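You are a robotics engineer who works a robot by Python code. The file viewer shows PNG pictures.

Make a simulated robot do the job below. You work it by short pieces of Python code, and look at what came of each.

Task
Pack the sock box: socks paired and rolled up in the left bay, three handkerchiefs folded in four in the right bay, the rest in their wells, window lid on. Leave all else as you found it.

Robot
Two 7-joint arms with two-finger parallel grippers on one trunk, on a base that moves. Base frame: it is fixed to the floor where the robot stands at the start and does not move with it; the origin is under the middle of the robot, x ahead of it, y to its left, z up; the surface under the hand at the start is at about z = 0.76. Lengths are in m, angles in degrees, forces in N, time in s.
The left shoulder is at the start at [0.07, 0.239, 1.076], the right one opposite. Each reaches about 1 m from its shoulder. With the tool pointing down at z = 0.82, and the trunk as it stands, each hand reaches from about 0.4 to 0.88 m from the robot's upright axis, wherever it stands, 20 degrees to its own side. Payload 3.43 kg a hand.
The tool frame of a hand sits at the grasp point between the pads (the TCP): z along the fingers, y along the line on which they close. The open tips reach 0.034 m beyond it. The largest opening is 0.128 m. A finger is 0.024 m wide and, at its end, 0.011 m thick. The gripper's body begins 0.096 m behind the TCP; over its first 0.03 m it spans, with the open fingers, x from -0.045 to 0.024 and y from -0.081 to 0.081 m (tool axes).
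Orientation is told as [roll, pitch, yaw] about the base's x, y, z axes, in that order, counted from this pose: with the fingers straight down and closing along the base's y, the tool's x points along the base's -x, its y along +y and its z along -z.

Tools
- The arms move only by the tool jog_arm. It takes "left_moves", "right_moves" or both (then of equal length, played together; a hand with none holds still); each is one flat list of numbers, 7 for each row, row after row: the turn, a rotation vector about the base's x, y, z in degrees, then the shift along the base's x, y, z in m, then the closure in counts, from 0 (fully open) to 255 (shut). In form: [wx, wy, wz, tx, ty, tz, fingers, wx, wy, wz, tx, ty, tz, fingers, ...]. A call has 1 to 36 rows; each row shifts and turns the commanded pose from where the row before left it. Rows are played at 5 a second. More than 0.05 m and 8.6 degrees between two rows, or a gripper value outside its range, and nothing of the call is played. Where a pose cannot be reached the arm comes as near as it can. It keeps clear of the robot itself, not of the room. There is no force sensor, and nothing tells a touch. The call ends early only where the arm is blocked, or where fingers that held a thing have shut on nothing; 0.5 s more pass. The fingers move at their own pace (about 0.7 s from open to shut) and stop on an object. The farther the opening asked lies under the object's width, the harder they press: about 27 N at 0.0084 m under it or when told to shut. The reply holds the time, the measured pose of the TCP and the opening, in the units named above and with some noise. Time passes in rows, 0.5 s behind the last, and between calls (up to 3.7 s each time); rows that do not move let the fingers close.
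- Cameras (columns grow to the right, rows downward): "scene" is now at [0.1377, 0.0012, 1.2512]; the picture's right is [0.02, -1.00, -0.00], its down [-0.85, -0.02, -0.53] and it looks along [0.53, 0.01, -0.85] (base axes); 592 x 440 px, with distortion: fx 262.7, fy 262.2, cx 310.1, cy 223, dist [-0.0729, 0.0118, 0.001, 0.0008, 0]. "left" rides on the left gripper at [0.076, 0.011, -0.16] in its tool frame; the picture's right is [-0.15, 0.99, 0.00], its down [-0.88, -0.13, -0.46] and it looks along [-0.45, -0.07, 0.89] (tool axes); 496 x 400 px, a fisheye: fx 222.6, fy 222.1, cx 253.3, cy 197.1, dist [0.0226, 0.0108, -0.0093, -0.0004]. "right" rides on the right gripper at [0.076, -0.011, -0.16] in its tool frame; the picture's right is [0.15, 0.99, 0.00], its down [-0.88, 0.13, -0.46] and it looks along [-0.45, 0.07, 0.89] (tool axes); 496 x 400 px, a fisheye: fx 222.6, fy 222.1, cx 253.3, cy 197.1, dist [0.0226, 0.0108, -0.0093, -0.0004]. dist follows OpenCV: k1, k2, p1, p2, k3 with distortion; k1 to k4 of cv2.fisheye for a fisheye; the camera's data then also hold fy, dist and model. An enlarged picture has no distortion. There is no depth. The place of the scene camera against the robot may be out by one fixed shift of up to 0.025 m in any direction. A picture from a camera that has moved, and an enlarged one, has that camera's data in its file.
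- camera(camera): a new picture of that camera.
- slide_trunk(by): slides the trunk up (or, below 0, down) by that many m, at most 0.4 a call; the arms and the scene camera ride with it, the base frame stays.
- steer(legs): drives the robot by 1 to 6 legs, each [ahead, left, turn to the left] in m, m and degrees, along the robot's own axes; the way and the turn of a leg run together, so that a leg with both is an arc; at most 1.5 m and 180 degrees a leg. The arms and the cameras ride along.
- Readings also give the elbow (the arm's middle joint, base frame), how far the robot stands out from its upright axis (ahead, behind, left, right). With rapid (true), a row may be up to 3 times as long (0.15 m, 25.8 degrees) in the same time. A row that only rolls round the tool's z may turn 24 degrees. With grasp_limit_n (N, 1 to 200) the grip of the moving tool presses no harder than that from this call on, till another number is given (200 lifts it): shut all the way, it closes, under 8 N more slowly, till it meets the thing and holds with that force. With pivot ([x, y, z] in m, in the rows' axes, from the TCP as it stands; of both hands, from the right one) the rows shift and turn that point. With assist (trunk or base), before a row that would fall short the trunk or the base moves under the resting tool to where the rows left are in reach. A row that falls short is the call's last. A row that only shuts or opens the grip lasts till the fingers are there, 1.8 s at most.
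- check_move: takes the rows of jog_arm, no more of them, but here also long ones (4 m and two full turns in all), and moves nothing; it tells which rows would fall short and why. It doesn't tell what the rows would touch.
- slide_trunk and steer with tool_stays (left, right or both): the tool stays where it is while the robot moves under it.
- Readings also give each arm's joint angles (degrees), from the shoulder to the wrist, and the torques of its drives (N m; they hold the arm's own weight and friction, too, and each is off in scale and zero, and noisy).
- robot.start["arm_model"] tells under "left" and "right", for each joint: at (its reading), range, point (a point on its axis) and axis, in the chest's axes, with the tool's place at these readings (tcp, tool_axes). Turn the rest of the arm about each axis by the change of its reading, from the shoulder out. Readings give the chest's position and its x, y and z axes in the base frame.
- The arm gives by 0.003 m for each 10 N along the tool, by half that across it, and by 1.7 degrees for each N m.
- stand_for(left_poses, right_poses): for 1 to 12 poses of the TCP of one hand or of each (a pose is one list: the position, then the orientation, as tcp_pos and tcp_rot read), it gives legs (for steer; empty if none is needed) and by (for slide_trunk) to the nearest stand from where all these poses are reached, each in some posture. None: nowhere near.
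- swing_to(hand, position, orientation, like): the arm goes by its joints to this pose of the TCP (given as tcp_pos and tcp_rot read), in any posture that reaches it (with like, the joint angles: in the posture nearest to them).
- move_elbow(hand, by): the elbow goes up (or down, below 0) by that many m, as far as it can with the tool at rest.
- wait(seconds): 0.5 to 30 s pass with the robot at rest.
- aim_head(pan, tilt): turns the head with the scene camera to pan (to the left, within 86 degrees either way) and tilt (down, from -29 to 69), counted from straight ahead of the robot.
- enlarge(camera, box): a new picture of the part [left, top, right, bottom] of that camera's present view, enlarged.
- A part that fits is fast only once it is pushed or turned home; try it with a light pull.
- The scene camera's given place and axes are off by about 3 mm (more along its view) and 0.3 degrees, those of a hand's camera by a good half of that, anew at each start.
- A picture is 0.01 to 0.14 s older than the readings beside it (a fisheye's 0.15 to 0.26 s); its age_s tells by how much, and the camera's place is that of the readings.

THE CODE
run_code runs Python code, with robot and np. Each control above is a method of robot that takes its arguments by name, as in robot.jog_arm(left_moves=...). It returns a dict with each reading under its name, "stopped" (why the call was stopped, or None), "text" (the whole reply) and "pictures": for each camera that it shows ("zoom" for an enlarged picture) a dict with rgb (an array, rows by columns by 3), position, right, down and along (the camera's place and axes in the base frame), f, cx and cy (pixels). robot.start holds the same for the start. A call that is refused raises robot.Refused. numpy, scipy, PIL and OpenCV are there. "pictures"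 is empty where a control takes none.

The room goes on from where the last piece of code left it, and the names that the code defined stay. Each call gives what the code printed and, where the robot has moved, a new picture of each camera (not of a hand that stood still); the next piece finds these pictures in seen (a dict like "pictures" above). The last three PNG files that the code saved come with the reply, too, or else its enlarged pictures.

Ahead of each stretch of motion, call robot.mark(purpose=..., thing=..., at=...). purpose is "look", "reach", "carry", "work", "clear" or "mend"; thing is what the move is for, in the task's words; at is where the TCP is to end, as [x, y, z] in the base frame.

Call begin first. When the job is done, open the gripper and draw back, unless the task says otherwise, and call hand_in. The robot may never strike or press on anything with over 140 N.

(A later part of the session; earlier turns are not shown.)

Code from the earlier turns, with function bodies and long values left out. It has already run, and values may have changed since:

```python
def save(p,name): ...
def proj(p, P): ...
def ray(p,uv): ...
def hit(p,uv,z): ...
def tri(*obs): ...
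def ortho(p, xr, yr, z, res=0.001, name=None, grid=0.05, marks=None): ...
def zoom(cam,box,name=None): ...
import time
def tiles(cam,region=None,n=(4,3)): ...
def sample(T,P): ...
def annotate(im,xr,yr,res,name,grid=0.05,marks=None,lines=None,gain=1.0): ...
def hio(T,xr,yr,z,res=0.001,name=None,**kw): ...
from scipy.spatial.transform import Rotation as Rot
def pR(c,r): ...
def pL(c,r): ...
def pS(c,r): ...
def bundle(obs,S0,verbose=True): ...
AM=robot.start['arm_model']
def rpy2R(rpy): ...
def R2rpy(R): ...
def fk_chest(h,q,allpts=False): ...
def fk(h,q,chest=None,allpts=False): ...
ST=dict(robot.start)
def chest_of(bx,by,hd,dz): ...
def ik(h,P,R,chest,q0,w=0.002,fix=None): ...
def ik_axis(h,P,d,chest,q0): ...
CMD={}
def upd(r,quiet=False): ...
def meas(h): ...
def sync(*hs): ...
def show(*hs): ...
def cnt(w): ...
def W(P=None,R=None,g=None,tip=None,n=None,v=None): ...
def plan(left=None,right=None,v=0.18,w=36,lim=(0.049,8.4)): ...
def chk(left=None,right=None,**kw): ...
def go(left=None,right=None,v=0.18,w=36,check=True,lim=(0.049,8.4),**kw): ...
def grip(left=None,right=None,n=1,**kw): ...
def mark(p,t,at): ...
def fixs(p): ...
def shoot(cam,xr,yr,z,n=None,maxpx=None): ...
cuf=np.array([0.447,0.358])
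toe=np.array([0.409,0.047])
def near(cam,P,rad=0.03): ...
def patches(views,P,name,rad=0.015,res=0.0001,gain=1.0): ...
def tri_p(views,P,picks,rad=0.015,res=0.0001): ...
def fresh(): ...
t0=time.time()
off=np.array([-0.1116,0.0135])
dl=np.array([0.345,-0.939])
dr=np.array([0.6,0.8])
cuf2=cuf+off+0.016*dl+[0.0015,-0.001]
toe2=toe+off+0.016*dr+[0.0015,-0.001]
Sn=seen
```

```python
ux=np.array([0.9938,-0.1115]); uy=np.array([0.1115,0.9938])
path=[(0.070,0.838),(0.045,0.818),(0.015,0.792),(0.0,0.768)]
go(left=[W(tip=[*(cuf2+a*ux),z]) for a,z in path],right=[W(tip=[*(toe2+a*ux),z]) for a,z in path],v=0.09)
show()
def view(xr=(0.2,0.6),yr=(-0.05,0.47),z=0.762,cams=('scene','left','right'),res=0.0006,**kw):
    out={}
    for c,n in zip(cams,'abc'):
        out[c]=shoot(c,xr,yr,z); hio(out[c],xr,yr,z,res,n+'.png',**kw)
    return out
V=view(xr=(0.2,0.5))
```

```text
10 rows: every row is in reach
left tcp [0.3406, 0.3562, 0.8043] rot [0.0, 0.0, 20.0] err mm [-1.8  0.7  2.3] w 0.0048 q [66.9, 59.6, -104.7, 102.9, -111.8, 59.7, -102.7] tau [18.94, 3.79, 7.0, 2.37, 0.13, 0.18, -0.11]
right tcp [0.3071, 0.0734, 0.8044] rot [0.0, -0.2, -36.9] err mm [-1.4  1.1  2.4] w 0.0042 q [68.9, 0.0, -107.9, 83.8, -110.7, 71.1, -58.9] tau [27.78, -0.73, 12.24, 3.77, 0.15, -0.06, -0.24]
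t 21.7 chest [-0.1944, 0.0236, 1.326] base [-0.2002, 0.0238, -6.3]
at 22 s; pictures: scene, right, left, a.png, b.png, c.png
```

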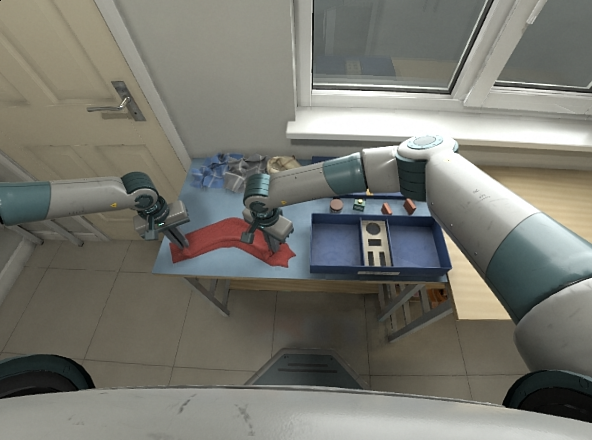

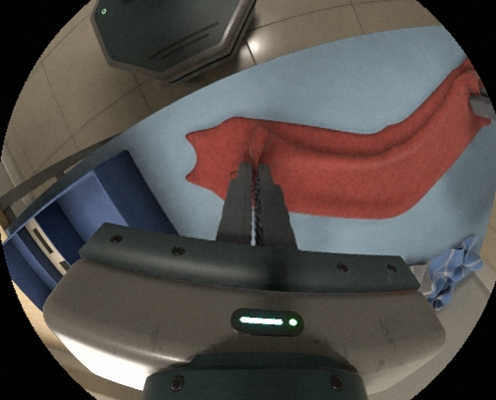

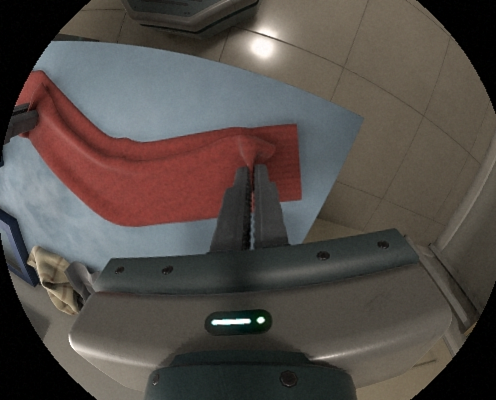

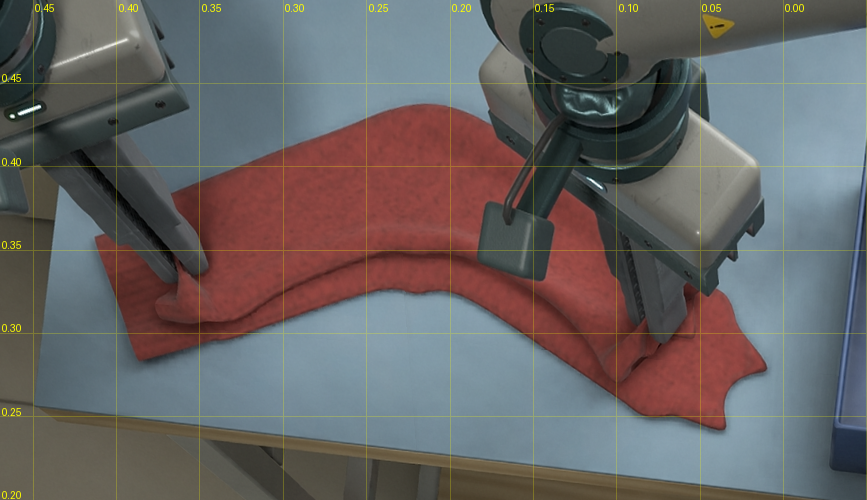

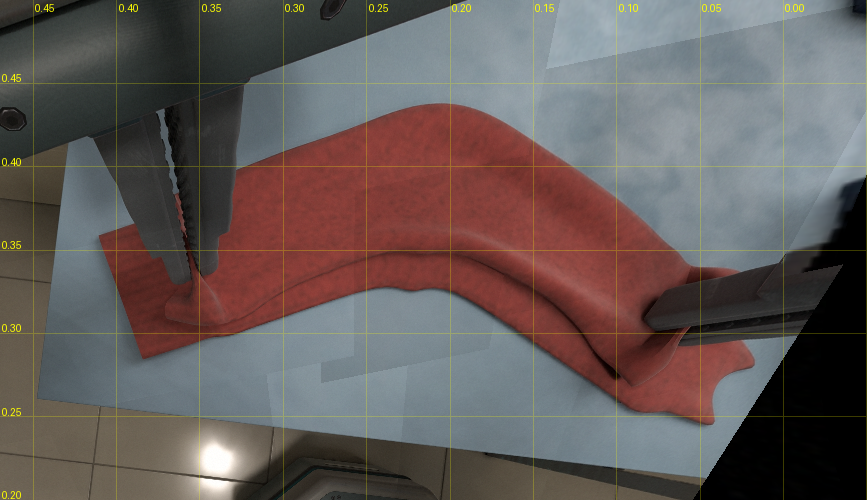

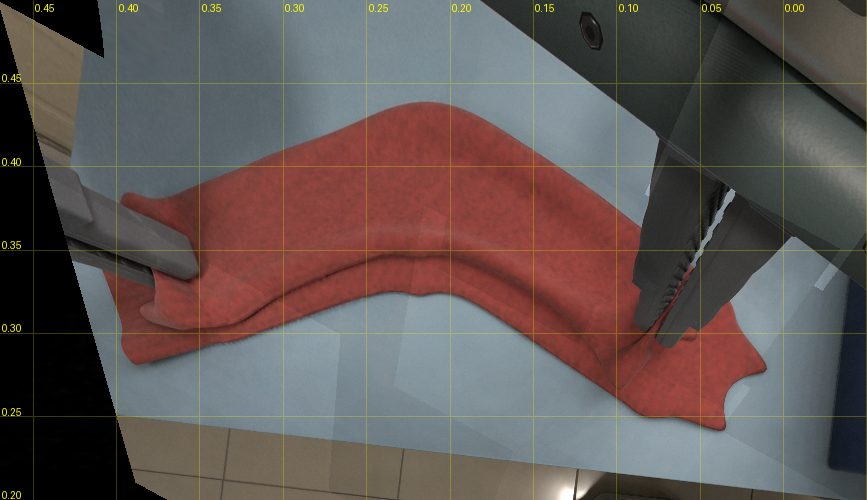

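```python
zoom('right',[175,100,315,230],'a.png'); zoom('scene',[245,225,305,275],'b.png'); zoom('scene',[160,220,220,270],'c.png');
```

```text
at 22 s; pictures: a.png, b.png, c.png
```

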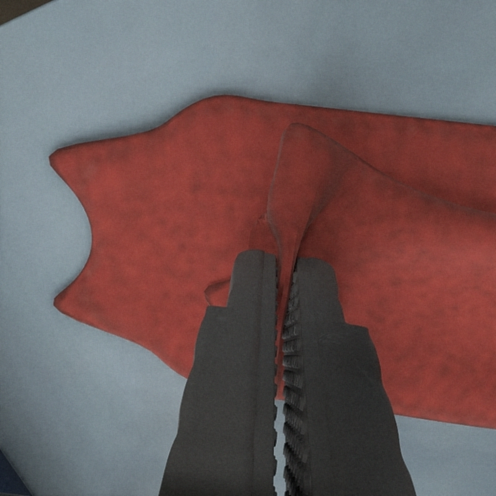

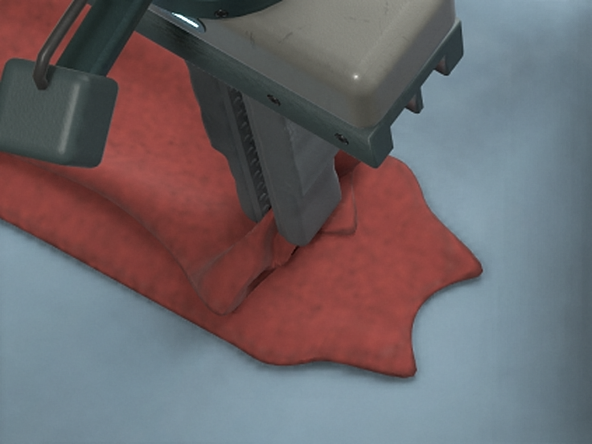

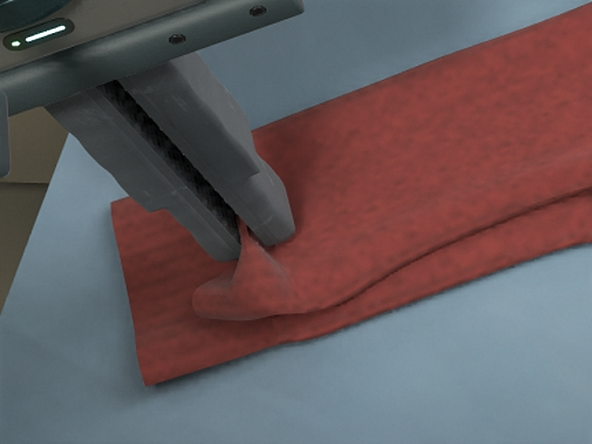

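```python
for h in CMD: CMD[h]=(CMD[h][0]+np.array([-0.0016,0.0009,0.0016]),CMD[h][1])
def tip(h): return CMD[h][0]+0.034*CMD[h][1][:,2]
def rot(ax,deg): ax=np.array(ax,float); return Rot.from_rotvec(ax/np.linalg.norm(ax)*np.radians(deg)).as_matrix()
dm=np.array([0.8,-0.6,0]); so=np.array([-0.6,-0.8,0])
tl=tip('left'); tr=tip('right'); print(tl,tr)
Rt=rot(dm,7)@CMD['right'][1]
pin=tr+0.005*so; pin[2]=0.764
mark('reach','toes of both socks',pin+[0,0,0.034])
dl3=np.r_[dl,0]
go(left=[W(tip=tl-0.016*dl3+[0,0,0.001],g=0.042,n=3),W(tip=tl-0.022*dl3+[0,0,0.03],g=0.05,n=2),W(tip=tl-0.022*dl3+[-0.01,0,0.07],n=3)],
   right=[W(tip=tr+0.003*so+[0,0,0.006],g=0.04,n=3),W(tip=pin+[0,0,0.014],R=Rt,g=0.064,n=2),W(tip=pin,n=3)])
show()
zoom('right',[175,100,315,230],'a.png'); zoom('scene',[245,225,305,275],'b.png'); zoom('scene',[160,200,310,285],'c.png');
```

```text
[0.341 0.356 0.77 ] [0.307 0.073 0.77 ]
8 rows: every row is in reach
left tcp [0.3225, 0.3776, 0.8741] rot [-0.4, -0.2, 20.0] err mm [-0.7  0.6  0.5] w 0.0496 q [72.8, 67.2, -103.9, 112.0, -109.0, 65.1, -103.6] tau [18.28, 3.43, 7.93, 2.09, 0.3, 0.22, -0.1]
right tcp [0.3011, 0.0663, 0.8002] rot [6.9, -0.1, -36.9] err mm [-0.3  0.4  2.5] w 0.0644 q [67.7, 4.5, -108.2, 90.4, -118.1, 65.9, -54.6] tau [26.26, -0.09, 10.54, 3.71, 0.16, -0.2, -0.22]
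t 23.7 chest [-0.1951, 0.0237, 1.3267] base [-0.2002, 0.0238, -6.3]
at 24 s; pictures: scene, right, left, a.png, b.png, c.png
```

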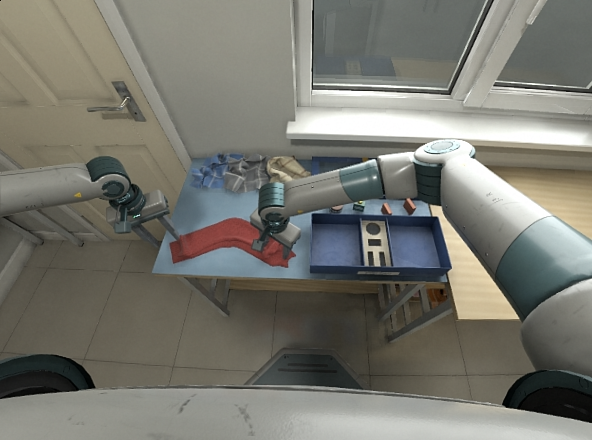

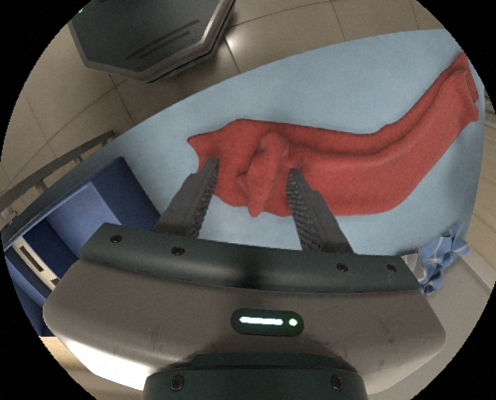

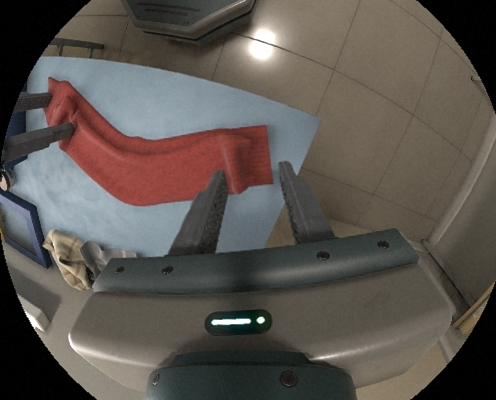

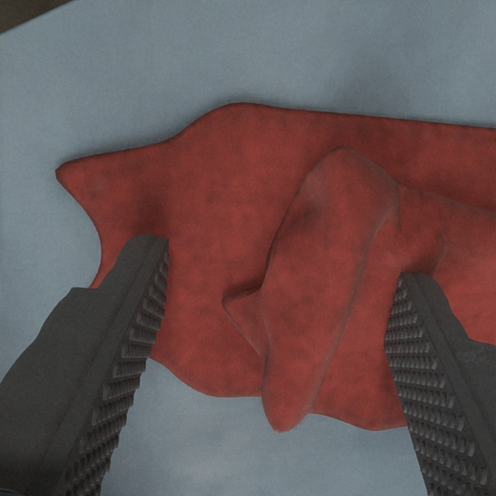

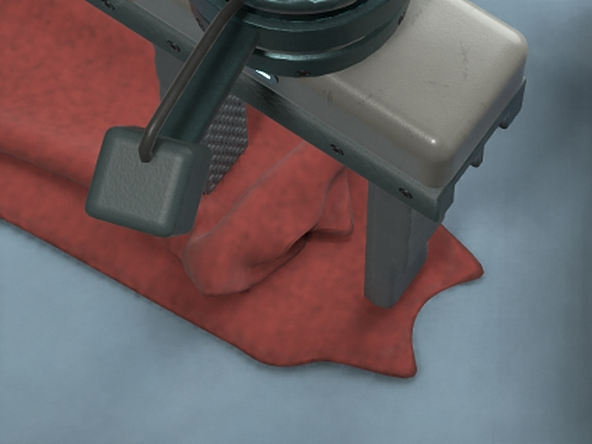

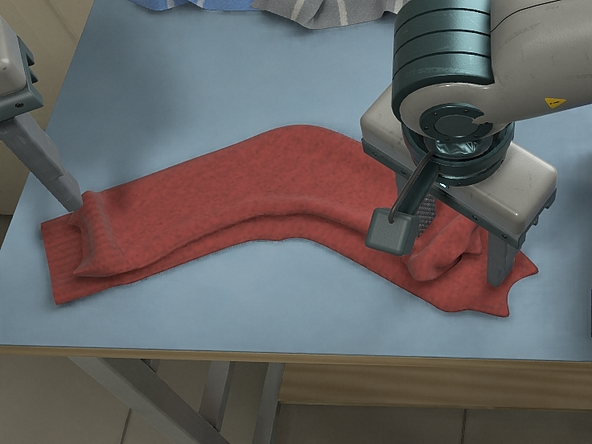

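```python
mark('work','toes of both socks',CMD['right'][0])
grip(right=0); show()
zoom('right',[175,100,315,230],'a.png'); zoom('scene',[245,225,305,275],'b.png'); zoom('left',[20,50,160,190],'c.png');
ch=(np.array(ST['chest position']),np.array(ST['chest axes']).T)
for P in ([0.33,0.19,0.95],[0.32,0.17,0.95],[0.33,0.19,0.92]):
    q,p,A,pts=ik_axis('left',np.array(P),dm,ch,[0,30,-30,90]); print('mandrel',q,p,A[:,2],'elbow',pts[3],'x',A[:,0])
    for j5,j7 in[(20,0),(0,20),(-160,-170),(160,170),(-160,170),(160,-170)]:
        p2,A2=fk('left',list(q)+[j5,0,j7],ch); print('  ',j5,j7,np.degrees(Rot.from_matrix(A.T@A2).as_rotvec()),'x',A2[:,0],'p',p2)
```

```text
left tcp [0.3229, 0.3777, 0.8741] rot [-0.3, -0.2, 20.0] err mm [-0.3  0.7  0.5] w 0.0496 q [72.9, 67.2, -103.9, 112.0, -109.0, 65.1, -103.6] tau [17.58, 3.18, 7.77, 2.43, 0.18, 0.29, -0.08]
right tcp [0.301, 0.0658, 0.7986] rot [7.0, -0.1, -36.9] err mm [-0.4 -0.1  0.9] w 0.0066 q [67.7, 4.5, -108.4, 90.5, -118.3, 65.8, -54.5] tau [27.5, 0.52, 11.97, 4.57, 0.02, -0.15, -0.18]
t 25.3 chest [-0.1946, 0.0238, 1.3266] base [-0.2002, 0.0238, -6.3]
mandrel [-16.473  38.034 -16.715 119.199] [0.33 0.19 0.95] [ 0.805 -0.593 -0.015] elbow [-0.14   0.516  0.988] x [ 0.275  0.396 -0.876]
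   20 0 [  0.001   0.002 -20.   ] x [ 0.079  0.133 -0.988] p [0.33 0.19 0.95]
   0 20 [ -0.   0. -20.] x [ 0.079  0.133 -0.988] p [0.33 0.19 0.95]
   -160 -170 [  0.012  -0.002 -30.   ] x [-0.024 -0.007 -1.   ] p [0.33 0.19 0.95]
   160 170 [ 0.012 -0.005 30.   ] x [ 0.501  0.694 -0.517] p [0.33 0.19 0.95]
   -160 170 [  0.012  -0.004 -10.   ] x [ 0.18   0.269 -0.946] p [0.33 0.19 0.95]
   160 -170 [ 0.012 -0.002 10.   ] x [ 0.363  0.512 -0.779] p [0.33 0.19 0.95]
mandrel [-16.771  35.72  -17.851 119.873] [0.32 0.17 0.95] [ 0.799 -0.601  0.002] elbow [-0.147  0.503  0.978] x [ 0.267  0.352 -0.897]
   20 0 [  0.001   0.002 -20.   ] x [ 0.067  0.085 -0.994] p [0.32 0.17 0.95]
   0 20 [ -0.   0. -20.] x [ 0.067  0.085 -0.994] p [0.32 0.17 0.95]
   -160 -170 [  0.012  -0.002 -30.   ] x [-0.038 -0.054 -0.998] p [0.32 0.17 0.95]
   160 170 [ 0.012 -0.005 30.   ] x [ 0.5    0.664 -0.556] p [0.32 0.17 0.95]
   -160 170 [  0.012  -0.004 -10.   ] x [ 0.169  0.222 -0.96 ] p [0.32 0.17 0.95]
   160 -170 [ 0.012 -0.002 10.   ] x [ 0.356  0.471 -0.807] p [0.32 0.17 0.95]
mandrel [-16.577  36.412 -17.561 116.341] [0.33  0.189 0.921] [ 0.815 -0.577 -0.054] elbow [-0.144  0.507  0.981] x [ 0.224  0.399 -0.889]
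   20 0 [  0.001   0.002 -20.   ] x [ 0.028  0.131 -0.991] p [0.33  0.189 0.921]
   0 20 [ -0.   0. -20.] x [ 0.028  0.131 -0.991] p [0.33  0.189 0.921]
   -160 -170 [  0.012  -0.002 -30.   ] x [-0.073 -0.011 -0.997] p [0.33  0.189 0.921]
   160 170 [ 0.012 -0.005 30.   ] x [ 0.461  0.702 -0.543] p [0.33  0.189 0.921]
   -160 170 [  0.012  -0.004 -10.   ] x [ 0.128  0.269 -0.955] p [0.33  0.189 0.921]
   160 -170 [ 0.012 -0.002 10.   ] x [ 0.313  0.517 -0.797] p [0.33  0.189 0.921]
at 25 s; pictures: scene, right, a.png, b.png, c.png
```

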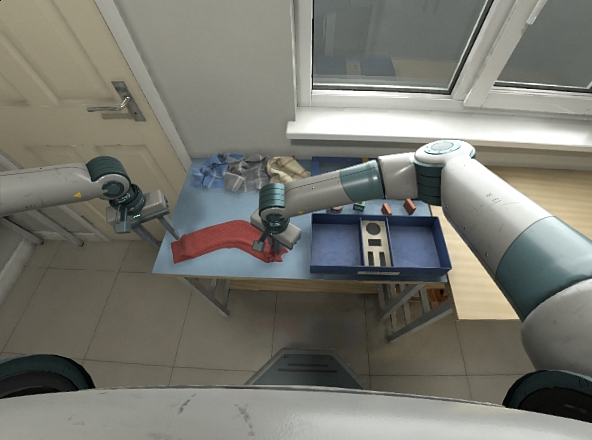

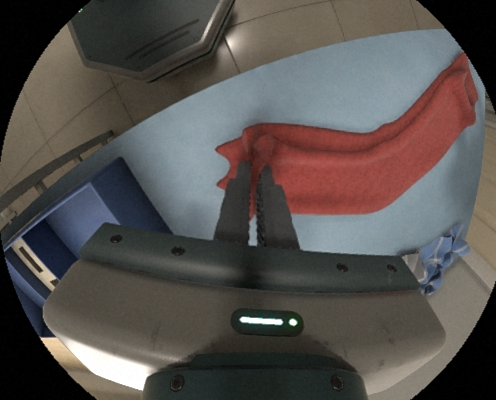

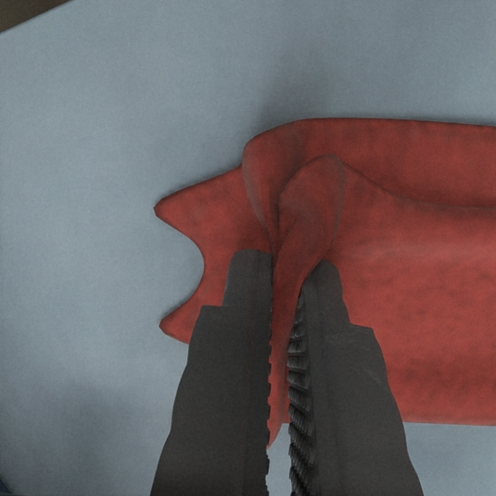

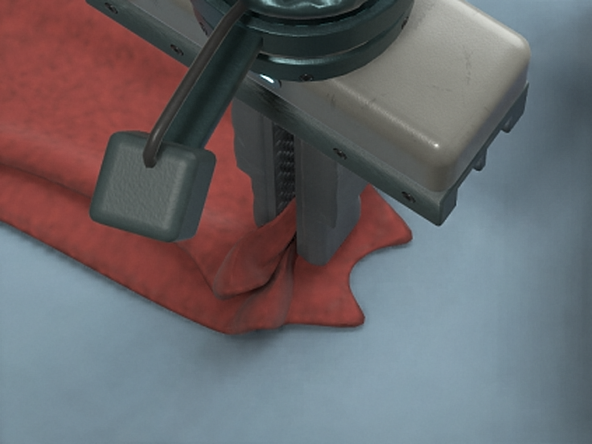

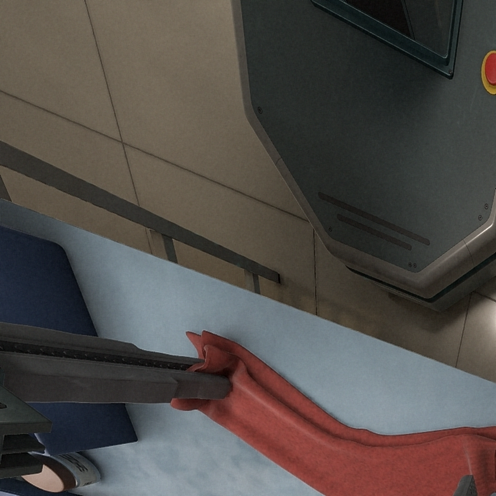

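```python
Rv=rpy2R([0,0,-37])
mark('carry','socks',[0.35,0.145,1.03])
go(right=[W(tip=[0.318,0.095,0.86],R=Rv),W(tip=[0.35,0.145,0.995])],v=0.14)
show()
zoom('left',[20,40,250,260],'a.png'); zoom('scene',[160,140,320,285],'b.png'); zoom('right',[170,80,400,260],'c.png');
```

```text
10 rows: every row is in reach
left tcp [0.3229, 0.3777, 0.874] rot [-0.3, -0.2, 20.0] err mm [-0.3  0.7  0.4] w 0.0496 q [72.9, 67.1, -103.9, 112.1, -109.1, 65.2, -103.5] tau [17.77, 2.8, 7.43, 2.0, 0.26, 0.16, -0.06]
right tcp [0.3505, 0.1448, 1.0294] rot [-0.1, 0.0, -37.0] err mm [ 0.5 -0.2  0.4] w 0.0066 q [86.0, -7.3, -94.3, 81.4, -93.5, 85.7, -60.5] tau [31.64, 0.92, 14.13, 1.69, 0.18, 0.13, -0.23]
t 27.8 chest [-0.1943, 0.0244, 1.3266] base [-0.2002, 0.0238, -6.3]
at 28 s; pictures: scene, right, a.png, b.png, c.png
```

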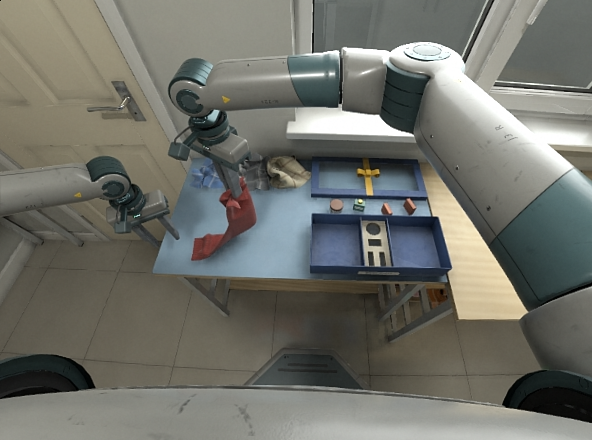

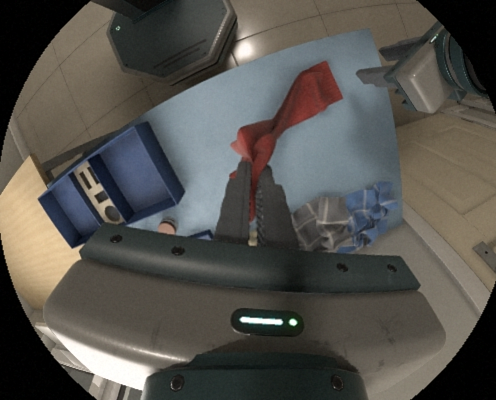

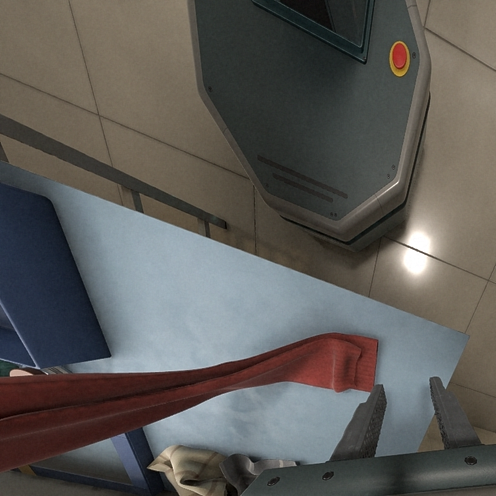

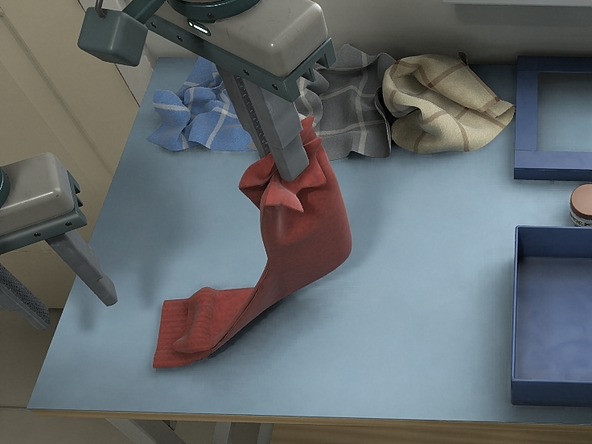

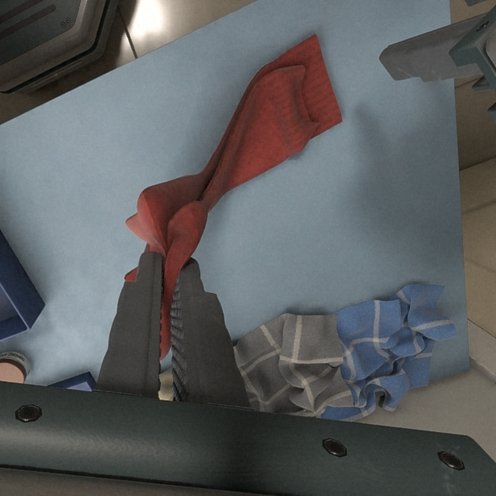

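```python
def hitplane(p,uv,P0,n):
    d=ray(p,uv); return p['position']+d*((np.array(P0)-p['position'])@n)/(d@n)
zs=fixs(zoom('scene',[160,140,320,285]))
Pp=tip('right')
for nm,uv in dict(heel=(352,250),inner=(267,260),top_near=(240,183),top_far=(312,118),near2=(261,225),far2=(338,190)).items():
    Q=hitplane(zs,uv,Pp,so); print(nm,Q,'along d',round((Q-Pp)@dm,3))
def chest(): return (np.array(ST['chest position']),np.array(ST['chest axes']).T)
def body_pts(P,A,w):
    L=[[0,s*(w/2+0.006),0.034] for s in(-1,1)]+[[x,y,-0.096] for x in(-0.045,0.024) for y in(-0.081,0.081)]+[[0.095,0.011,-0.16]]
    return P+np.array(L)@A.T
for P in ([0.265,0.209,0.975],[0.275,0.2,0.975],[0.285,0.195,0.975]):
    q4,p,A,pts=ik_axis('left',np.array(P),dm,chest(),[0,30,-30,90]); print('mandrel',q4,p,A[:,2],'elbow',pts[3],'x',A[:,0])
q4,p,A,pts=ik_axis('left',np.array([0.275,0.2,0.975]),dm,chest(),[0,30,-30,90])
qa=np.array(ST['left_joint angles']); qb=np.r_[q4,-158,0,-168]
for s in np.linspace(0,1,11):
    p,A,pts=fk('left',qa+s*(qb-qa),None,True); B=body_pts(p,A,0.05); print(round(s,1),p,'z',A[:,2],'tip',p+0.034*A[:,2],'minz',round(B[:,2].min(),3),'elbow',pts[3])
```

```text
heel [0.379 0.123 0.817] along d 0.036
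inner [0.307 0.178 0.922] along d -0.054
top_near [0.313 0.173 1.022] along d -0.046
top_far [0.38  0.122 1.016] along d 0.038
near2 [0.314 0.172 0.964] along d -0.045
far2 [0.383 0.12  0.914] along d 0.042
mandrel [-28.963  39.218  -9.66  128.604] [0.265 0.209 0.975] [ 0.806 -0.591 -0.021] elbow [-0.205  0.535  1.016] x [ 0.258  0.384 -0.887]
mandrel [-26.419  38.729 -11.357 127.467] [0.275 0.2   0.975] [ 0.802 -0.597 -0.007] elbow [-0.193  0.53   1.008] x [ 0.269  0.372 -0.888]
mandrel [-24.27   38.583 -12.545 126.364] [0.285 0.195 0.975] [ 0.8   -0.601  0.002] elbow [-0.182  0.527  1.003] x [ 0.279  0.37  -0.886]
0.0 [0.32  0.378 0.876] z [ 0.009 -0.005 -1.   ] tip [0.321 0.378 0.842] minz 0.842 elbow [0.125 0.614 1.26 ]
0.1 [0.328 0.311 0.86 ] z [ 0.091 -0.154 -0.984] tip [0.331 0.305 0.826] minz 0.821 elbow [0.13  0.603 1.225]
0.2 [0.328 0.245 0.852] z [ 0.158 -0.318 -0.935] tip [0.334 0.234 0.821] minz 0.811 elbow [0.126 0.592 1.187]
0.3 [0.324 0.185 0.855] z [ 0.219 -0.476 -0.852] tip [0.332 0.169 0.826] minz 0.812 elbow [0.113 0.582 1.148]
0.4 [0.319 0.138 0.866] z [ 0.282 -0.614 -0.737] tip [0.328 0.117 0.841] minz 0.825 elbow [0.092 0.572 1.11 ]
0.5 [0.314 0.105 0.885] z [ 0.355 -0.716 -0.601] tip [0.326 0.081 0.864] minz 0.847 elbow [0.061 0.563 1.075]
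0.6 [0.31  0.091 0.906] z [ 0.44  -0.773 -0.456] tip [0.325 0.065 0.891] minz 0.874 elbow [0.022 0.555 1.044]
0.7 [0.307 0.096 0.928] z [ 0.536 -0.783 -0.316] tip [0.326 0.069 0.917] minz 0.895 elbow [-0.025  0.548  1.021]
0.8 [0.303 0.117 0.946] z [ 0.634 -0.75  -0.191] tip [0.324 0.092 0.94 ] minz 0.887 elbow [-0.077  0.542  1.007]
0.9 [0.293 0.154 0.962] z [ 0.726 -0.683 -0.087] tip [0.317 0.13  0.959] minz 0.882 elbow [-0.134  0.536  1.002]
1.0 [0.275 0.2   0.975] z [ 0.802 -0.597 -0.007] tip [0.302 0.179 0.975] minz 0.881 elbow [-0.193  0.53   1.008]
at 28 s; pictures: 192_zoom.png
```

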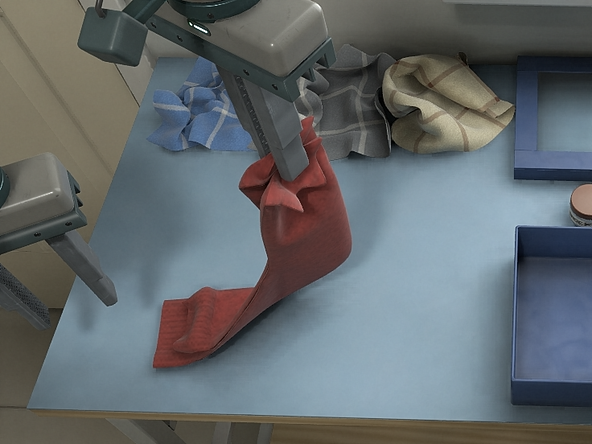

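```python
from scipy.optimize import minimize
Pm=np.array([0.262,0.211,0.975])
q4,p,A,pts=ik_axis('left',Pm,dm,chest(),[0,30,-30,90]); qb=np.r_[q4,-158,0,-168]; print(qb,p,A[:,2])
sock=np.array([[0.313,0.173,1.02],[0.314,0.172,0.964],[0.307,0.178,0.922],[0.30,0.21,0.85],[0.29,0.25,0.79],[0.29,0.30,0.77],[0.35,0.145,1.0],[0.35,0.145,1.1]])
def clear(q):
    p,A=fk('left',q); B=np.vstack([body_pts(p,A,0.06),p+0.034*A[:,2]])
    return min(np.linalg.norm(B[:,None]-sock[None],axis=2).min(),B[:,2].min()-0.77),p
def cost(qm):
    c=0; prev=None
    for a,b in((qa,qm),(qm,qb)):
        for s in np.linspace(0,1,7):
            d,p=clear(a+s*(b-a)); 
            need=0.06 if not(b is qb and s>0.8) else 0.02
            c+=300*max(0,need-d)**2
            if prev is not None: c+=np.linalg.norm(p-prev)
            prev=p
        c+=0.002*np.linalg.norm(b-a)
    return c
s=minimize(cost,(qa+qb)/2+np.array([-15,15,0,0,0,0,0]),method='Powell',options=dict(maxfev=1500)); qm=s.x; print(qm,s.fun)
for a,b in((qa,qm),(qm,qb)):
    for t in np.linspace(0,1,6):
        q=a+t*(b-a); p,A,pts=fk('left',q,None,True); print(round(t,1),p,'z',A[:,2],'clear',round(clear(q)[0],3),'elbow',pts[3])
```

```text
[ -29.672   39.289   -9.229  128.929 -158.       0.    -168.   ] [0.262 0.211 0.975] [ 0.807 -0.59  -0.025]
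[  32.174   68.465  -58.515  120.984 -120.718   34.627 -127.571] 0.8005777924203978
0.0 [0.32  0.378 0.876] z [ 0.009 -0.005 -1.   ] clear 0.072 elbow [0.125 0.614 1.26 ]
0.2 [0.329 0.337 0.875] z [ 0.091 -0.145 -0.985] clear 0.065 elbow [0.116 0.616 1.239]
0.4 [0.337 0.301 0.881] z [ 0.173 -0.277 -0.945] clear 0.068 elbow [0.103 0.618 1.221]
0.6 [0.345 0.272 0.895] z [ 0.255 -0.395 -0.882] clear 0.063 elbow [0.088 0.621 1.204]
0.8 [0.353 0.25  0.914] z [ 0.337 -0.496 -0.8  ] clear 0.057 elbow [0.072 0.624 1.19 ]
1.0 [0.36  0.236 0.939] z [ 0.416 -0.577 -0.703] clear 0.061 elbow [0.053 0.628 1.179]
0.0 [0.36  0.236 0.939] z [ 0.416 -0.577 -0.703] clear 0.061 elbow [0.053 0.628 1.179]
0.2 [0.346 0.183 0.941] z [ 0.466 -0.689 -0.555] clear 0.052 elbow [0.034 0.611 1.127]
0.4 [0.33  0.153 0.951] z [ 0.533 -0.75  -0.391] clear 0.062 elbow [-0.005  0.593  1.079]
0.6 [0.313 0.149 0.962] z [ 0.619 -0.749 -0.235] clear 0.053 elbow [-0.061  0.575  1.042]
0.8 [0.292 0.17  0.971] z [ 0.716 -0.69  -0.109] clear 0.026 elbow [-0.131  0.556  1.02 ]
1.0 [0.262 0.211 0.975] z [ 0.807 -0.59  -0.025] clear 0.032 elbow [-0.209  0.536  1.018]
at 28 s; pictures: none, as the robot has not moved
```

```python
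sk=np.array([[0.35,0.145,1.15],[0.35,0.145,1.03],[0.313,0.173,1.02],[0.314,0.172,0.964],[0.307,0.178,0.922],[0.30,0.21,0.85],[0.29,0.25,0.79],[0.28,0.31,0.77],[0.35,0.33,0.77],[0.379,0.123,0.817],[0.38,0.122,1.016]])
sock=np.vstack([np.linspace(a,b,6) for a,b in zip(sk[:-1],sk[1:])])
def hand_pts(p,A,w=0.06):
    L=[[0,s*(w/2+0.006),z] for s in(-1,1) for z in np.linspace(-0.09,0.034,5)]+[[x,y,z] for x in(-0.045,0.03) for y in(-0.081,0,0.081) for z in(-0.096,-0.15)]+[[0.1,0.011,-0.16],[0,0,-0.2],[0,0,-0.25]]
    return p+np.array(L)@A.T
def clear(q):
    p,A=fk('left',q); B=hand_pts(p,A)
    return min(np.linalg.norm(B[:,None]-sock[None],axis=2).min(),B[:,2].min()-0.77),p
best=[]
for x in(0.14,0.19,0.24):
  for y in(0.30,0.37):
    for pit,yaw in((-60,-15),(-75,-25),(-45,-10)):
        qm,e,a=ik('left',np.array([x,y,0.96]),rpy2R([0,pit,yaw]),chest(),0.35*qa+0.65*qb)
        cs=[];L=0;prev=None
        for u,v in((qa,qm),(qm,qb)):
            for t in np.linspace(0,1,11):
                d,p=clear(u+t*(v-u)); cs.append(d)
                if prev is not None: L+=np.linalg.norm(p-prev)
                prev=p
        best.append((round(min(cs[:-2]),3),round(L,2),round(e,3),x,y,pit,yaw,np.round(qm)))
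for b in sorted(best,key=lambda b:-b[0]): print(b)
```

```text
(np.float64(0.015), np.float64(0.69), np.float64(0.046), 0.14, 0.3, -45, -10, array([ -54.,   34.,   12.,  144., -160.,   34., -162.]))
(np.float64(0.014), np.float64(0.72), np.float64(0.027), 0.14, 0.37, -45, -10, array([ -62.,   41.,   25.,  144., -149.,   35., -161.]))
(np.float64(0.013), np.float64(0.67), np.float64(0.015), 0.19, 0.3, -60, -15, array([ -46.,   29.,   10.,  144., -164.,   34., -166.]))
(np.float64(0.012), np.float64(0.75), np.float64(0.003), 0.14, 0.37, -75, -25, array([ -66.,   39.,   18.,  133., -164.,   -7., -163.]))
(np.float64(0.011), np.float64(0.64), np.float64(0.0), 0.19, 0.3, -75, -25, array([ -51.,   36.,    8.,  138., -164.,   10., -167.]))
(np.float64(0.011), np.float64(0.57), np.float64(0.0), 0.24, 0.3, -75, -25, array([ -42.,   38.,    6.,  135., -164.,   14., -164.]))
(np.float64(0.01), np.float64(0.72), np.float64(0.0), 0.14, 0.3, -75, -25, array([ -60.,   33.,   10.,  139., -164.,    3., -171.]))
(np.float64(0.009), np.float64(0.78), np.float64(0.004), 0.14, 0.37, -60, -15, array([ -64.,   34.,   22.,  144., -161.,   22., -162.]))
(np.float64(0.009), np.float64(0.6), np.float64(0.02), 0.19, 0.37, -45, -10, array([ -50.,   47.,   20.,  144., -152.,   47., -152.]))
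(np.float64(0.008), np.float64(0.52), np.float64(0.041), 0.19, 0.3, -45, -10, array([ -41.,   45.,    5.,  144., -163.,   47., -148.]))
(np.float64(0.008), np.float64(0.4), np.float64(0.026), 0.24, 0.3, -45, -10, array([ -24.,   52.,   -6.,  144., -164.,   62., -137.]))
(np.float64(0.006), np.float64(0.76), np.float64(0.019), 0.14, 0.3, -60, -15, array([ -56.,   26.,   11.,  144., -164.,   22., -170.]))
(np.float64(0.006), np.float64(0.68), np.float64(0.0), 0.19, 0.37, -60, -15, array([ -54.,   39.,   19.,  144., -162.,   31., -157.]))
(np.float64(0.006), np.float64(0.6), np.float64(0.005), 0.24, 0.3, -60, -15, array([ -35.,   31.,    7.,  144., -164.,   46., -163.]))
(np.float64(0.006), np.float64(0.6), np.float64(0.0), 0.24, 0.37, -60, -15, array([ -45.,   43.,   15.,  140., -162.,   36., -153.]))
(np.float64(0.006), np.float64(0.49), np.float64(0.005), 0.24, 0.37, -45, -10, array([ -37.,   55.,   11.,  144., -158.,   58., -140.]))
(np.float64(0.005), np.float64(0.61), np.float64(0.0), 0.24, 0.37, -75, -25, array([ -50.,   46.,   14.,  129., -158.,    3., -162.]))
(np.float64(0.002), np.float64(0.67), np.float64(0.0), 0.19, 0.37, -75, -25, array([ -59.,   43.,   17.,  132., -159.,   -1., -164.]))
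at 28 s; pictures: none, as the robot has not moved
```

```python
pb,Ab=fk('left',qb); print(R2rpy(Ab))
Rm=rpy2R([0,-90,-36.5])
for j3 in(-100,-80,-60,-40,-20,-10):
    out=[]
    for j5 in(-150,-60,60):
        q,e,a=ik('left',Pm,Rm,chest(),[30,50,j3,128,j5,40,-120],w=0.0002,fix={2:j3}); out.append((round(e+a/100,3),np.round(q).tolist(),np.round(fk('left',q,None,True)[2][3],2).tolist()))
    print(j3,min(out))
chk(left=[W(P=[0.27,0.31,0.95],R=[0,-50,-8],g=0.06),W(P=Pm,R=Rm)])
chk(left=[W(P=[0.27,0.31,0.95],R=[0,-50,-8],g=0.06),W(P=Pm,R=rot(dm,-40)@Rm)])
```

```text
[-77.75  -83.337  41.681]
-100 (np.float64(0.0), [33.0, 69.0, -100.0, 128.0, 95.0, 56.0, -53.0], [0.04, 0.63, 1.17])
-80 (np.float64(0.0), [17.0, 69.0, -80.0, 128.0, 93.0, 48.0, -54.0], [0.0, 0.63, 1.15])
-60 (np.float64(0.0), [0.0, 66.0, -60.0, 128.0, 92.0, 40.0, -55.0], [-0.04, 0.63, 1.13])
-40 (np.float64(0.0), [-14.0, 61.0, -40.0, 128.0, 89.0, 30.0, -55.0], [-0.09, 0.62, 1.1])
-20 (np.float64(0.0), [-26.0, 49.0, -20.0, 128.0, 81.0, 13.0, -51.0], [-0.16, 0.58, 1.05])
-10 (np.float64(0.0), [-29.0, 40.0, -10.0, 128.0, 26.0, 3.0, 2.0], [-0.21, 0.54, 1.02])
15 rows: left hand would fall short: row 8 (row 8: joint 4, 5 at its end (1 is at the shoulder); short by 0.012 m and 6.0 degrees; another posture of the arm reaches the last pose; with assist the robot looks for a place from which the rows are in reach)
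16 rows: left hand would fall short: row 8 (row 8: joint 4, 5 at its end (1 is at the shoulder); short by 0.012 m and 7.0 degrees; another posture of the arm reaches the last pose; with assist the robot looks for a place from which the rows are in reach)
at 28 s; pictures: scene
```

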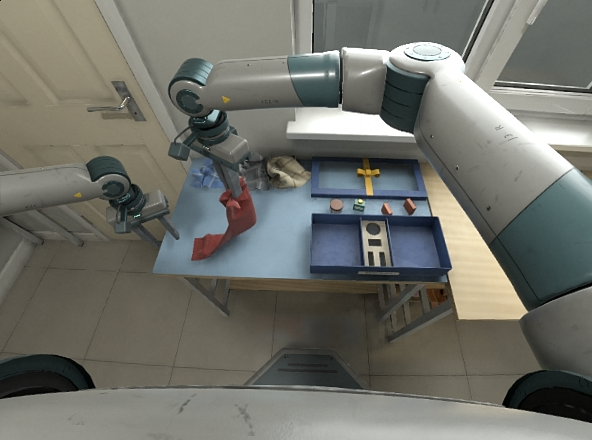

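```python
def evalp(qs,n=9):
    cs=[];L=0;prev=None
    for u,v in zip(qs[:-1],qs[1:]):
        for t in np.linspace(0,1,n):
            d,p=clear(u+t*(v-u)); cs.append(d)
            if prev is not None: L+=np.linalg.norm(p-prev)
            prev=p
    return np.array(cs),L
print('end clear',clear(qb)[0],'start',clear(qa)[0])
def cost(qm):
    cs,L=evalp([qa,qm,qb]); need=np.full(len(cs),0.065); need[-3:]=[0.05,0.04,0.03]
    lo,hi=np.array(AM['left']['range']).T
    return 1500*np.sum(np.maximum(0,need-cs)**2)+L+0.001*(np.linalg.norm(qm-qa)+np.linalg.norm(qb-qm))+0.01*np.sum(np.maximum(0,qm-hi+4)**2+np.maximum(0,lo+4-qm)**2)
for seed in([0,72,-45,132,-130,25,-140],[-20,65,-30,135,-140,10,-150]):
    s=minimize(cost,np.array(seed,float),method='Nelder-Mead',options=dict(maxfev=700,initial_simplex=np.vstack([seed,np.array(seed)+6*np.eye(7)])))
    cs,L=evalp([qa,s.x,qb]); print(np.round(s.x),round(s.fun,3),round(L,3),cs); qm=s.x
    for a,b in((qa,qm),(qm,qb)):
        for t in np.linspace(0,1,5):
            q=a+t*(b-a); p,A,pts=fk('left',q,None,True); print(round(t,2),p,'z',A[:,2],'elbow',pts[3])
```

```text
end clear 0.0466836799916183 start 0.07173634141696628
[  89.   98. -143.  139. -124.   -6. -160.] 0.928 0.616 [0.072 0.066 0.065 0.068 0.078 0.094 0.118 0.138 0.147 0.147 0.116 0.088 0.09  0.072 0.064 0.061 0.037 0.047]
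0.0 [0.32  0.378 0.876] z [ 0.009 -0.005 -1.   ] elbow [0.125 0.614 1.26 ]
0.25 [0.288 0.371 0.875] z [ 0.124 -0.194 -0.973] elbow [0.078 0.643 1.28 ]
0.5 [0.245 0.347 0.891] z [ 0.224 -0.41  -0.884] elbow [0.025 0.665 1.294]
0.75 [0.2   0.311 0.93 ] z [ 0.326 -0.621 -0.713] elbow [-0.033  0.679  1.301]
1.0 [0.16  0.272 0.994] z [ 0.441 -0.776 -0.45 ] elbow [-0.093  0.684  1.3  ]
0.0 [0.16  0.272 0.994] z [ 0.441 -0.776 -0.45 ] elbow [-0.093  0.684  1.3  ]
0.25 [0.186 0.2   0.993] z [ 0.28  -0.865 -0.417] elbow [0.01  0.667 1.274]
0.5 [0.199 0.101 1.008] z [ 0.24  -0.948 -0.21 ] elbow [0.04  0.629 1.167]
0.75 [0.235 0.082 1.023] z [ 0.451 -0.892  0.005] elbow [-0.041  0.583  1.055]
1.0 [0.262 0.211 0.975] z [ 0.807 -0.59  -0.025] elbow [-0.209  0.536  1.018]
[ -22.  106.  -16.  141. -126.   20. -167.] 0.653 0.361 [0.072 0.06  0.063 0.078 0.103 0.134 0.167 0.168 0.148 0.148 0.124 0.102 0.085 0.072 0.062 0.054 0.049 0.047]
0.0 [0.32  0.378 0.876] z [ 0.009 -0.005 -1.   ] elbow [0.125 0.614 1.26 ]
0.25 [0.281 0.376 0.874] z [ 0.126 -0.201 -0.972] elbow [0.044 0.651 1.244]
0.5 [0.26  0.396 0.913] z [ 0.27  -0.275 -0.923] elbow [-0.016  0.674  1.284]
0.75 [0.25  0.386 0.97 ] z [ 0.36  -0.337 -0.87 ] elbow [-0.029  0.678  1.354]
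1.0 [0.23  0.315 1.019] z [ 0.319 -0.483 -0.816] elbow [0.015 0.659 1.417]
0.0 [0.23  0.315 1.019] z [ 0.319 -0.483 -0.816] elbow [0.015 0.659 1.417]
0.25 [0.244 0.275 1.003] z [ 0.434 -0.651 -0.623] elbow [-0.029  0.678  1.301]
0.5 [0.255 0.246 0.993] z [ 0.562 -0.721 -0.405] elbow [-0.085  0.663  1.191]
0.75 [0.262 0.225 0.985] z [ 0.691 -0.696 -0.196] elbow [-0.147  0.614  1.094]
1.0 [0.262 0.211 0.975] z [ 0.807 -0.59  -0.025] elbow [-0.209  0.536  1.018]
at 28 s; pictures: none, as the robot has not moved
```

```python
def elbL(qs,n=7):
    E=np.array([fk('left',u+t*(v-u),None,True)[2][3] for u,v in zip(qs[:-1],qs[1:]) for t in np.linspace(0,1,n)])
    return np.linalg.norm(np.diff(E,axis=0),axis=1).sum()
seed=[-15,85,-22,138,-132,18,-160]
s=minimize(lambda q:cost(q)+0.6*elbL([qa,q,qb]),np.array(seed,float),method='Nelder-Mead',options=dict(maxfev=900,initial_simplex=np.vstack([seed,np.array(seed)+5*np.eye(7)])))
cs,L=evalp([qa,s.x,qb]); print(np.round(s.x),round(s.fun,3),round(L,3),cs); qm=s.x
for a,b in((qa,qm),(qm,qb)):
    for t in np.linspace(0,1,5):
        q=a+t*(b-a); p,A,pts=fk('left',q,None,True); print(round(t,2),p,'z',A[:,2],'elbow',pts[3])
```

```text
[ -24.   98.  -14.  141. -140.   20. -168.] 1.114 0.317 [0.072 0.059 0.061 0.074 0.097 0.128 0.138 0.137 0.117 0.117 0.101 0.087 0.075 0.066 0.059 0.053 0.049 0.047]
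0.0 [0.32  0.378 0.876] z [ 0.009 -0.005 -1.   ] elbow [0.125 0.614 1.26 ]
0.25 [0.292 0.362 0.871] z [ 0.158 -0.2   -0.967] elbow [0.054 0.645 1.235]
0.5 [0.276 0.369 0.906] z [ 0.323 -0.295 -0.899] elbow [-0.005  0.668  1.258]
0.75 [0.265 0.356 0.961] z [ 0.43  -0.383 -0.817] elbow [-0.027  0.678  1.31 ]
1.0 [0.24  0.292 1.016] z [ 0.406 -0.551 -0.729] elbow [-0.003  0.672  1.363]
0.0 [0.24  0.292 1.016] z [ 0.406 -0.551 -0.729] elbow [-0.003  0.672  1.363]
0.25 [0.25  0.263 1.004] z [ 0.498 -0.671 -0.55 ] elbow [-0.048  0.677  1.262]
0.5 [0.257 0.24  0.995] z [ 0.601 -0.714 -0.359] elbow [-0.1    0.655  1.167]
0.75 [0.262 0.224 0.986] z [ 0.708 -0.684 -0.178] elbow [-0.155  0.606  1.084]
1.0 [0.262 0.211 0.975] z [ 0.807 -0.59  -0.025] elbow [-0.209  0.536  1.018]
at 28 s; pictures: none, as the robot has not moved
```

```python
def swing(h,q,dP=None):
    p,A=fk(h,q); p=p+(DFK[h] if dP is None else dP)
    r=upd(robot.swing_to(hand=h,position=p.tolist(),orientation=R2rpy(A).tolist(),like=[float(x) for x in q])); sync(h)
    print('want',np.round(q,1),'got',ST[h+'_joint angles'],'t',ST['t']); return r
DFK={h:meas(h)[0]-fk(h,ST[h+'_joint angles'])[0] for h in CMD}; print(DFK)
mark('reach','toes of the socks',Pm)
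swing('left',qm)
print(meas('left')[0]-fk('left',ST['left_joint angles'])[0])
if np.abs(np.array(ST['left_joint angles'])-qm).max()<15: swing('left',qb)
show()
print(meas('left')[0]-fk('left',ST['left_joint angles'])[0])
```

```text
{'left': array([ 0.003, -0.   , -0.002]), 'right': array([ 0.003, -0.001, -0.002])}
want [ -23.5   98.4  -13.7  141.2 -139.9   20.3 -168. ] got [-22.7, 97.9, -14.3, 141.1, -139.5, 20.5, -168.6] t 33.7
[ 0.003 -0.001 -0.002]
want [ -29.7   39.3   -9.2  128.9 -158.     0.  -168. ] got [-29.8, 39.6, -9.2, 128.8, -155.9, -0.4, -170.1] t 37.0
left tcp [0.2634, 0.211, 0.9732] rot [-76.1, -83.4, 40.0] err mm [0. 0. 0.] w 0.0496 q [-29.8, 39.6, -9.2, 128.8, -155.9, -0.4, -170.1] tau [0.58, 7.98, 3.62, 8.5, 0.11, -1.02, -0.14]
right tcp [0.3504, 0.1448, 1.0293] rot [-0.1, 0.0, -37.0] err mm [ 0.4 -0.2  0.3] w 0.0066 q [86.0, -7.4, -94.2, 81.1, -93.5, 85.7, -60.8] tau [30.74, 0.92, 13.78, 1.88, 0.14, 0.0, -0.2]
t 37.0 chest [-0.1959, 0.0238, 1.3261] base [-0.2002, 0.0238, -6.3]
[ 0.003 -0.    -0.002]
at 37 s; pictures: scene, left
```

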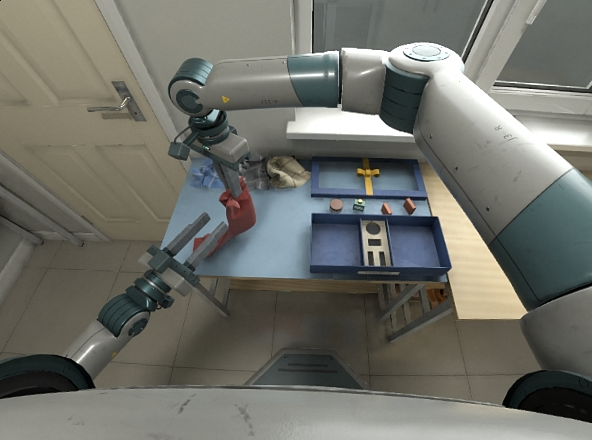

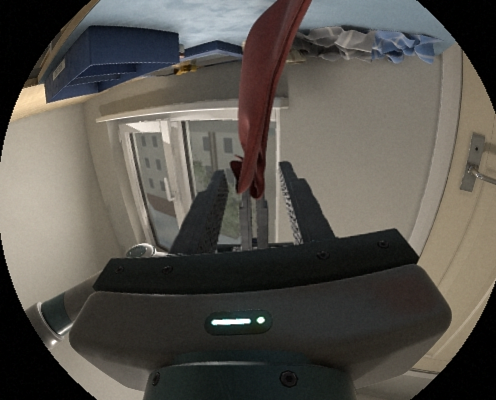

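```python
zoom('left',[170,60,340,260],'a.png'); zoom('scene',[165,165,285,265],'b.png'); zoom('right',[170,60,340,230],'c.png')
zt=CMD['left'][1][:,2]; print(zt,CMD['left'][1][:,1])
for n in(15,20,28):
    print(n*23,robot.check_move(left_moves=(list(-23*zt)+[0,0,0,cnt(0.05)])*n)['text'])
```

```text
[ 0.807 -0.59  -0.028] [ 0.584  0.804 -0.112]
345 every row is in reach
460 every row is in reach
644 every row is in reach
at 38 s; pictures: scene, a.png, b.png, c.png
```

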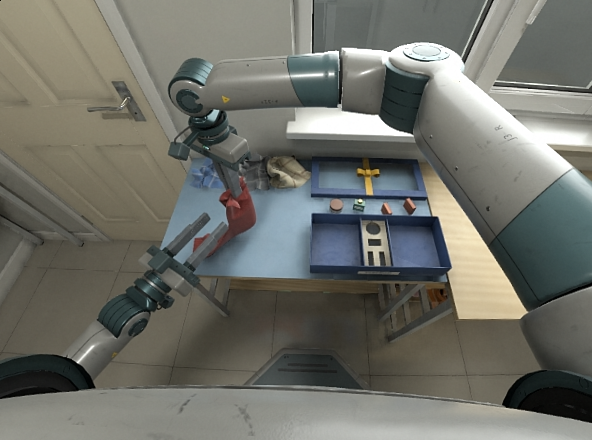

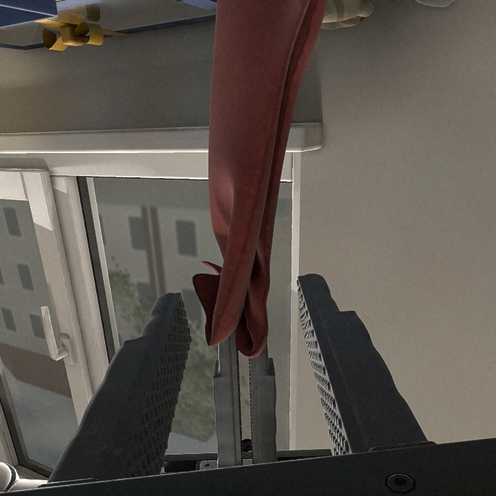

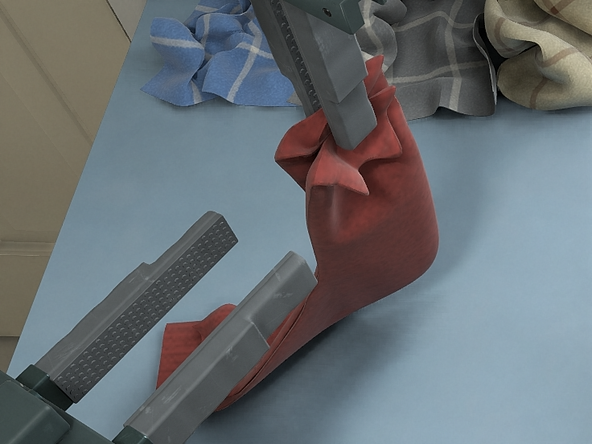

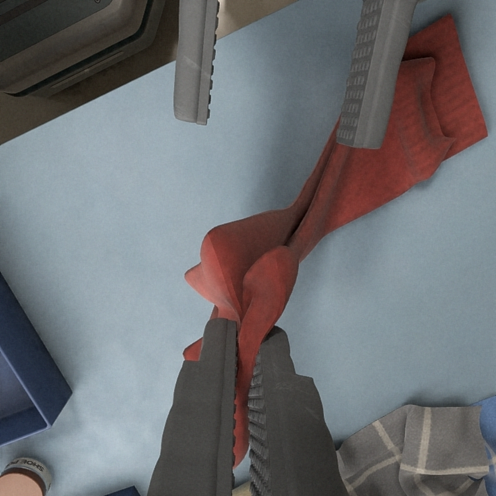

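```python
dm=CMD['left'][1][:,2].copy(); tl=tip('left'); print(tl)
tgt=tl-0.008*dm; tgt[2]=0.993
mark('carry','socks',tgt+[0,0,0.034])
go(right=[W(tip=tgt,n=6)],left=[W(g=0.066,n=6)],v=0.1)
show()
zoom('left',[150,40,350,260],'a.png'); zoom('scene',[160,165,280,270],'b.png'); zoom('right',[170,60,340,230],'c.png');
```

```text
[0.291 0.191 0.972]
6 rows: every row is in reach
left tcp [0.2632, 0.211, 0.9731] rot [-76.2, -83.2, 40.1] err mm [-0.2  0.  -0.1] w 0.0666 q [-29.8, 39.5, -9.2, 128.8, -155.8, -0.2, -170.0] tau [0.82, 8.29, 3.79, 8.94, 0.18, -1.03, -0.09]
right tcp [0.285, 0.1953, 1.0276] rot [-0.1, 0.0, -37.0] err mm [ 0.6 -0.4  0.6] w 0.0066 q [85.5, -13.0, -94.8, 85.6, -94.2, 85.9, -50.6] tau [27.99, 0.97, 14.44, 1.73, 0.2, -0.05, -0.25]
t 39.6 chest [-0.1962, 0.0241, 1.3261] base [-0.2002, 0.0238, -6.3]
at 40 s; pictures: scene, right, left, a.png, b.png, c.png
```

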